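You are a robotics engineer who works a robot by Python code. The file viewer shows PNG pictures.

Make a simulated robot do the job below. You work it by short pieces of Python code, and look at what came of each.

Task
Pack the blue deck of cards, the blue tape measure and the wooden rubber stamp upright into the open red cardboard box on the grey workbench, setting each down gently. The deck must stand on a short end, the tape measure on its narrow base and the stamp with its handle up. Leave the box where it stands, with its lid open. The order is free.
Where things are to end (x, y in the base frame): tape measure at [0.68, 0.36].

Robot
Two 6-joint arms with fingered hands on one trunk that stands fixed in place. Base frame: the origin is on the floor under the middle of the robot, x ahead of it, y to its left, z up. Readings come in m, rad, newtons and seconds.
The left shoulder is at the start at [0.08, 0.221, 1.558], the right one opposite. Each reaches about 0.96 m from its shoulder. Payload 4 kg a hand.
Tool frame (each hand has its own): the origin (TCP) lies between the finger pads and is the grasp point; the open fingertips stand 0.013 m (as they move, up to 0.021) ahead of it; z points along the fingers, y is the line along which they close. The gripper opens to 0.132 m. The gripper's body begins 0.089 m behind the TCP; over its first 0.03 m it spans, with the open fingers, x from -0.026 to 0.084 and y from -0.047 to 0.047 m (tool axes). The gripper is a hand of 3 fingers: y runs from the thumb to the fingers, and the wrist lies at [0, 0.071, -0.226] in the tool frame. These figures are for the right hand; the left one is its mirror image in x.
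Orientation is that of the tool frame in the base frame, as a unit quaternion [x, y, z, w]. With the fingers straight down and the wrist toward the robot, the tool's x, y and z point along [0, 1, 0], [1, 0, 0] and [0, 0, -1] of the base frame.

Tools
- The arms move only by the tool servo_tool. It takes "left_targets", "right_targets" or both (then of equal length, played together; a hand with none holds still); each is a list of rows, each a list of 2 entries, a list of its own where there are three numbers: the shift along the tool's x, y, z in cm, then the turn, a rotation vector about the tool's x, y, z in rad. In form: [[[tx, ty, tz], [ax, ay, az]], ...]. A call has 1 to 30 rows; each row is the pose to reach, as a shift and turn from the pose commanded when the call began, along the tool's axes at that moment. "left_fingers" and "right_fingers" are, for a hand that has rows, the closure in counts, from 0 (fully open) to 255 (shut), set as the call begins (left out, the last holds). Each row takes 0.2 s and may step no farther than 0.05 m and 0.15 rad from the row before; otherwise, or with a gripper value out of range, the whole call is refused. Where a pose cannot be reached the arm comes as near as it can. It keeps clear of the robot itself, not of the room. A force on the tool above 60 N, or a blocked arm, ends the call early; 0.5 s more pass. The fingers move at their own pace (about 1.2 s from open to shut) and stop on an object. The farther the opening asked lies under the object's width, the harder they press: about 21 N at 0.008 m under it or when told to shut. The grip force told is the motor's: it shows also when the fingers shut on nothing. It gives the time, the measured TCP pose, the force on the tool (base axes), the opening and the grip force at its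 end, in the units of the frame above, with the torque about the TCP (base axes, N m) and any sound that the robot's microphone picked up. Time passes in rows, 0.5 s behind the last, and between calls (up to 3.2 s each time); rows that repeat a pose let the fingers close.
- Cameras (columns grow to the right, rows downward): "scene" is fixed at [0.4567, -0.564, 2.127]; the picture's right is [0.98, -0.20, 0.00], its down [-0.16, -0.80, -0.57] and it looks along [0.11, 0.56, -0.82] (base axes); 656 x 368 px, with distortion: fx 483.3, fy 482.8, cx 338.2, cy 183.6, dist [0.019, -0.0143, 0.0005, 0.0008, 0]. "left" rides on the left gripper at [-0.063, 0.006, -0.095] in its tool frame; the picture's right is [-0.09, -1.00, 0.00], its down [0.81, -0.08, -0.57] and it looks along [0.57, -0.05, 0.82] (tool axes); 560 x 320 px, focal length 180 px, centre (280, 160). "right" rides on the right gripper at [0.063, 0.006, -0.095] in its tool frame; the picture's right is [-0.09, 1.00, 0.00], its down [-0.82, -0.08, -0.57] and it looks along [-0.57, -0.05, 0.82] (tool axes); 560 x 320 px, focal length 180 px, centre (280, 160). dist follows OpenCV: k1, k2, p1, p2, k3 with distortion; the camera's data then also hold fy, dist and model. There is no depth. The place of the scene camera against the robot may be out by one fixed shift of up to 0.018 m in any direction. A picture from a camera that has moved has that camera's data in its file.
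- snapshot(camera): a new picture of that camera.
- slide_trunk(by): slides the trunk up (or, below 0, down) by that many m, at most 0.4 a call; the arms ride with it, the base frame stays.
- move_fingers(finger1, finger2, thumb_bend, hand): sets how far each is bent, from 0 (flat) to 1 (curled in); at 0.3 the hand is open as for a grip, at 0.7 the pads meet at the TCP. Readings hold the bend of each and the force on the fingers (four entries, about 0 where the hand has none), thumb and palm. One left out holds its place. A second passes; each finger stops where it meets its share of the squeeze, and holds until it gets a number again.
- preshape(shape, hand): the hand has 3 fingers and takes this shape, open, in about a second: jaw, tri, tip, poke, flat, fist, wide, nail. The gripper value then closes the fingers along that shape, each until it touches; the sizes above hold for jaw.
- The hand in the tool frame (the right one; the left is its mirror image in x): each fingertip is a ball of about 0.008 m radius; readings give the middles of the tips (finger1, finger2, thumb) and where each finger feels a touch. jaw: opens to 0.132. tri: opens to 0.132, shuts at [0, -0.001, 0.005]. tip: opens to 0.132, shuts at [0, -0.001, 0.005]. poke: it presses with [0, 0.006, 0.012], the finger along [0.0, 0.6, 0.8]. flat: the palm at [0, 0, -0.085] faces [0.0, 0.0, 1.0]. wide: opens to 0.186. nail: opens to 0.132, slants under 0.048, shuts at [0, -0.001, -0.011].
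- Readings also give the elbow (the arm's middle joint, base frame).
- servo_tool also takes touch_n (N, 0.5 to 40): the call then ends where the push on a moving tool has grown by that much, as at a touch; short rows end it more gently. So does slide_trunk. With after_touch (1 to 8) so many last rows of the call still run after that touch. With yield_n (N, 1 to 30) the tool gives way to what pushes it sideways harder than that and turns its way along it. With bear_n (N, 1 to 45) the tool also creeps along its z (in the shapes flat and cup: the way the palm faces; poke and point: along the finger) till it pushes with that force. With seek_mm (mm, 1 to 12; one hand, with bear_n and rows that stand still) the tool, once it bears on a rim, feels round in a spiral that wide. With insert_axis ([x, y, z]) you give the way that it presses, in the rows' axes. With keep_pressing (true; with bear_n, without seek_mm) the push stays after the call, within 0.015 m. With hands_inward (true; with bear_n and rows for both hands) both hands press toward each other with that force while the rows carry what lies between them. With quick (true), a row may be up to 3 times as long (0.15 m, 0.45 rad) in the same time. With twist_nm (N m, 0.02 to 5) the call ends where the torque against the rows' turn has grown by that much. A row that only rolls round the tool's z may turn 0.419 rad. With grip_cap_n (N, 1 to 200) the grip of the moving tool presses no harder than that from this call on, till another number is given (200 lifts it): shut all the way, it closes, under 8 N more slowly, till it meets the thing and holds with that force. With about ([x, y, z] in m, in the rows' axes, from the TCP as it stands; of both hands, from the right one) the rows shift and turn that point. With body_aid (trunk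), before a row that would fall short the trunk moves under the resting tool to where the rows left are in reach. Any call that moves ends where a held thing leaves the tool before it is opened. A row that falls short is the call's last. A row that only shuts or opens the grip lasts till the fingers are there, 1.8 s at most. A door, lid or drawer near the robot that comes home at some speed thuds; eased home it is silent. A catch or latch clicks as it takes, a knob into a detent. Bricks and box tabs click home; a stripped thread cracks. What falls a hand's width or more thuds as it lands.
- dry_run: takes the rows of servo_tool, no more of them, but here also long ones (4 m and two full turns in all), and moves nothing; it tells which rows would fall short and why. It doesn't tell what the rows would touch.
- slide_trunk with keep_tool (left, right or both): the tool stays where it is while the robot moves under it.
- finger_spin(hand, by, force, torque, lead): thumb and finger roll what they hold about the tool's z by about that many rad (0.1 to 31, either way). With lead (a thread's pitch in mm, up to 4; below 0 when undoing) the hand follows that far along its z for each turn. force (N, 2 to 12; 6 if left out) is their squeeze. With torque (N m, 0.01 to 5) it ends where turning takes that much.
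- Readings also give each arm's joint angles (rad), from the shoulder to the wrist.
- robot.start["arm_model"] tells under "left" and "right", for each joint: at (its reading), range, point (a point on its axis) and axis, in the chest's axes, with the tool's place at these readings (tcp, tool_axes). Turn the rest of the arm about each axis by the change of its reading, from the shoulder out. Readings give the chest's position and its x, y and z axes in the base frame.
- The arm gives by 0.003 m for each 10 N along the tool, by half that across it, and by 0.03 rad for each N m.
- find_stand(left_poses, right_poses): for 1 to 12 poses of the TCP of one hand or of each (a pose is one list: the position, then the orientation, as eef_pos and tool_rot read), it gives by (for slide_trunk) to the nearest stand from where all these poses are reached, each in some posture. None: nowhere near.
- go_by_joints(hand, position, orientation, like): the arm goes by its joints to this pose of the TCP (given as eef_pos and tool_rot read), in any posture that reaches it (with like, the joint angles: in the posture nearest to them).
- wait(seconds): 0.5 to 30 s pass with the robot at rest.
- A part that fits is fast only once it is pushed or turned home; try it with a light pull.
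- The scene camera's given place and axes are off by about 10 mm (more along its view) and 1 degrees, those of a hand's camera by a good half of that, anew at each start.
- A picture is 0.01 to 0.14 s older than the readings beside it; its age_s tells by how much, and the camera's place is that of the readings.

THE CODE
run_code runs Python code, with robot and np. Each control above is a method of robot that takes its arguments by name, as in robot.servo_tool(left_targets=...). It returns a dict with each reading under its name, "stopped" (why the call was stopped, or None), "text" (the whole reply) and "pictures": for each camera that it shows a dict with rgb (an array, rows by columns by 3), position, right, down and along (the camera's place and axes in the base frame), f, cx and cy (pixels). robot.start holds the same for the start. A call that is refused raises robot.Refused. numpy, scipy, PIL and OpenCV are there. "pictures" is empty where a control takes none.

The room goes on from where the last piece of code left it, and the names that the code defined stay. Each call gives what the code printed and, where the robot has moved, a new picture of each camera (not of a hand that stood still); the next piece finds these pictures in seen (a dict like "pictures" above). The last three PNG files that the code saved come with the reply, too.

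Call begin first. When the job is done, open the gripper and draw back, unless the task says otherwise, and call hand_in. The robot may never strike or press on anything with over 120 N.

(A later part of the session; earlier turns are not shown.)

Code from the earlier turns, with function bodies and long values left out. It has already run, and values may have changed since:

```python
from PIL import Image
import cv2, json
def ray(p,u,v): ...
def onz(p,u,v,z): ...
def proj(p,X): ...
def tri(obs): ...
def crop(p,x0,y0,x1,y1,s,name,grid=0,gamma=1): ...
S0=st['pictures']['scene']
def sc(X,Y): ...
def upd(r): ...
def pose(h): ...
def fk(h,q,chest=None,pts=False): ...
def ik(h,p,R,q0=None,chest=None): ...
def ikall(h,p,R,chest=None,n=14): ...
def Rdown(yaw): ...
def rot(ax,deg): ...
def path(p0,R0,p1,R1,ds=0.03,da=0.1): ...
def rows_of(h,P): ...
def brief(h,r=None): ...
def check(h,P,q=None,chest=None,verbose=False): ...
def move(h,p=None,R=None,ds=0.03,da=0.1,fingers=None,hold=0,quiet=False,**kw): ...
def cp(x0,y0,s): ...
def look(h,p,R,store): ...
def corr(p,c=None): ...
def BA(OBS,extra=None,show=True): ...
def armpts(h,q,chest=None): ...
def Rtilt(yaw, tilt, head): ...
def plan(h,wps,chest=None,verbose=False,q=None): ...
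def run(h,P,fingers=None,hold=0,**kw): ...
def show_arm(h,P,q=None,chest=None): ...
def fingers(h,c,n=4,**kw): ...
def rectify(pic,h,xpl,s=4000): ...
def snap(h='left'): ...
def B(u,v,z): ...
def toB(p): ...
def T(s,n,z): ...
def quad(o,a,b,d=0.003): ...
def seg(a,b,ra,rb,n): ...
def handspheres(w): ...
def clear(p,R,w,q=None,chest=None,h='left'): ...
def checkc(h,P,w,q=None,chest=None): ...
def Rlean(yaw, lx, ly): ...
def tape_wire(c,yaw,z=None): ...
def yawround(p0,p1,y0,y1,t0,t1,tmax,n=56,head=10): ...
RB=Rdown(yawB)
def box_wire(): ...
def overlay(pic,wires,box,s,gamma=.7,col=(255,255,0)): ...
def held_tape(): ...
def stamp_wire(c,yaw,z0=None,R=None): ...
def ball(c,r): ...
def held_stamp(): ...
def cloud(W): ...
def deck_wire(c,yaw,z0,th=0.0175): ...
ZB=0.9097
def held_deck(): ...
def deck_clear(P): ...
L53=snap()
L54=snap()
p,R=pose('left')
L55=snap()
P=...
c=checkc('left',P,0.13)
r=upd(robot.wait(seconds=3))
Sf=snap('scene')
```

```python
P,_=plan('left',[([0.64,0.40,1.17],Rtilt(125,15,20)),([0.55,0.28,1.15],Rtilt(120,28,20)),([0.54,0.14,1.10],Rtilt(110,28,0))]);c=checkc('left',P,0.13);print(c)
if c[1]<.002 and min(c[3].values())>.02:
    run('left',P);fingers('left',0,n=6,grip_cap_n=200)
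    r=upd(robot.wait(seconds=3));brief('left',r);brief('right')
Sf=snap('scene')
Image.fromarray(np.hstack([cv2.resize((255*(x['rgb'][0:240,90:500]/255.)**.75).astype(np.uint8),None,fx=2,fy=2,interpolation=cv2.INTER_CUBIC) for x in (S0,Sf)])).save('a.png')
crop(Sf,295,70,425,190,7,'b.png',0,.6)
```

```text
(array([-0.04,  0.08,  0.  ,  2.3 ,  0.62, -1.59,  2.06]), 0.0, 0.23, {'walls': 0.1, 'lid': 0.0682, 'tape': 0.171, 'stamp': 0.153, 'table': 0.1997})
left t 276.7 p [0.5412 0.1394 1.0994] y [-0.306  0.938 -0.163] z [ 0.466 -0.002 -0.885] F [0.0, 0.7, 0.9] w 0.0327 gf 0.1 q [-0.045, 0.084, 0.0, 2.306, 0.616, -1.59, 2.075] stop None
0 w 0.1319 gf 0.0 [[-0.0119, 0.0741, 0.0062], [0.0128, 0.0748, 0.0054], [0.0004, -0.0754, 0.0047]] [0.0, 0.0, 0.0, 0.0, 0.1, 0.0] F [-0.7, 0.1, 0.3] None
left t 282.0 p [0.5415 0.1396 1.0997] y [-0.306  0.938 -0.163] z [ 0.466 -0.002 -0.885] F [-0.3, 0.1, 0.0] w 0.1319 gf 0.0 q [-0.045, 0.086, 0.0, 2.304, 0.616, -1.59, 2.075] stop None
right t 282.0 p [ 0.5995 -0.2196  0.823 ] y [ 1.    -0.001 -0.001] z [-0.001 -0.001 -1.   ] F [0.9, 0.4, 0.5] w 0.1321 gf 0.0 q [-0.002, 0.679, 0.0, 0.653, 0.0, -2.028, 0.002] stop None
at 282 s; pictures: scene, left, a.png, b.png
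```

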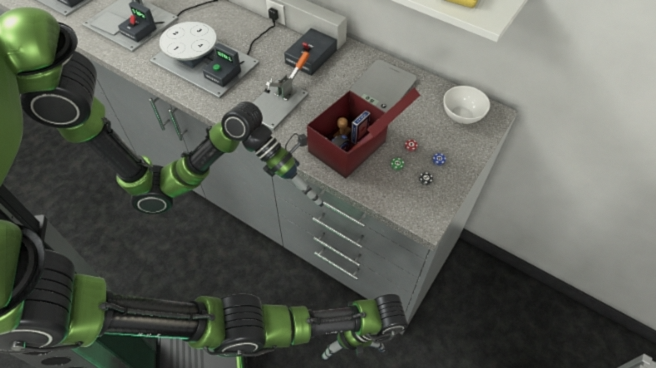

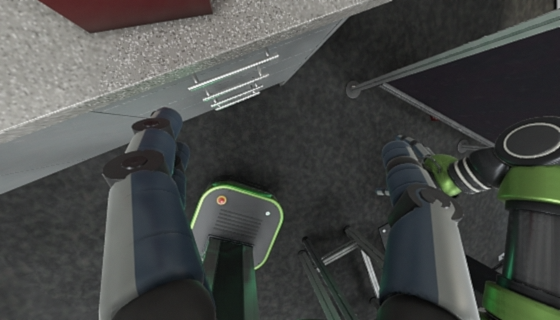

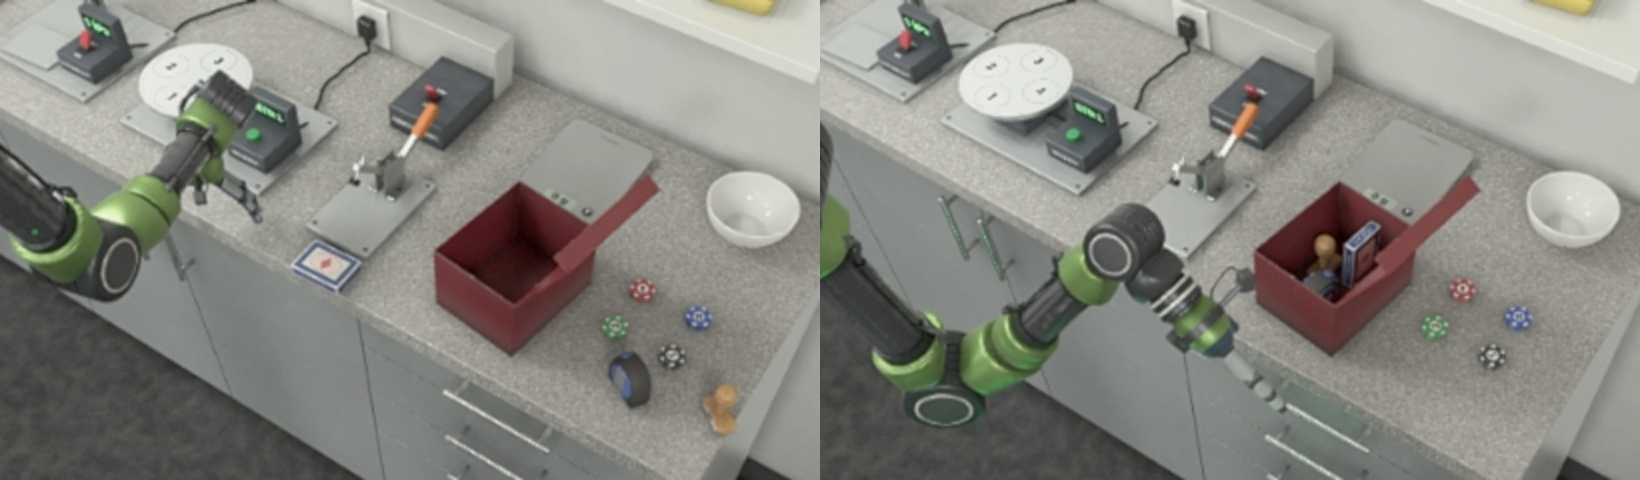

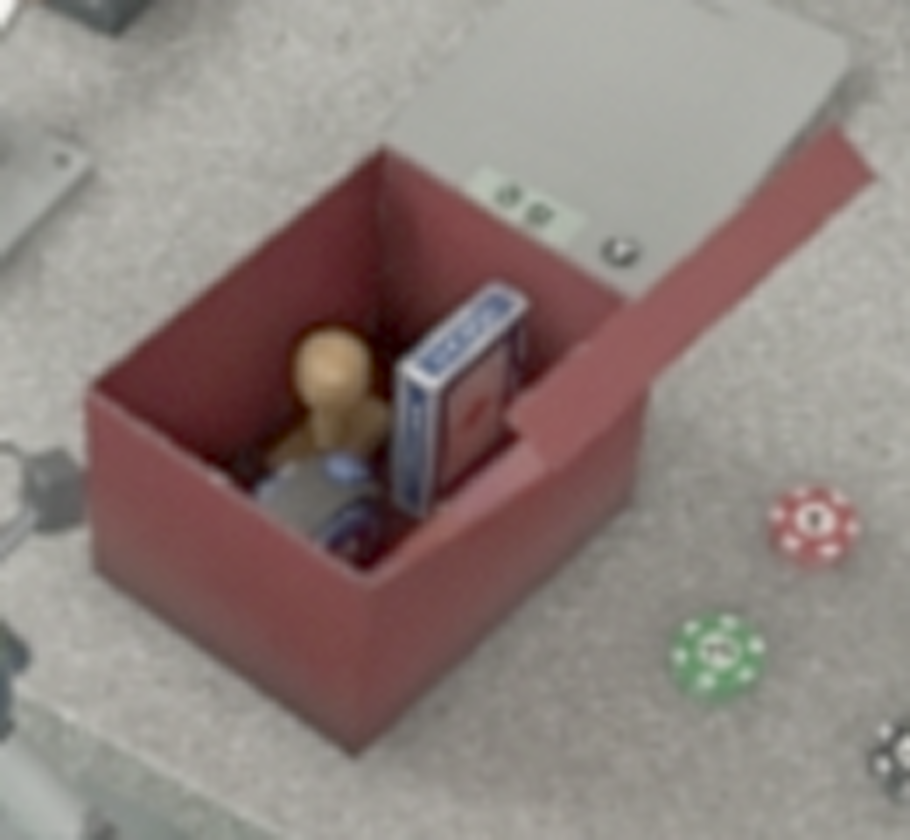

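Request:
hand_in()

```text
Handed in.
```

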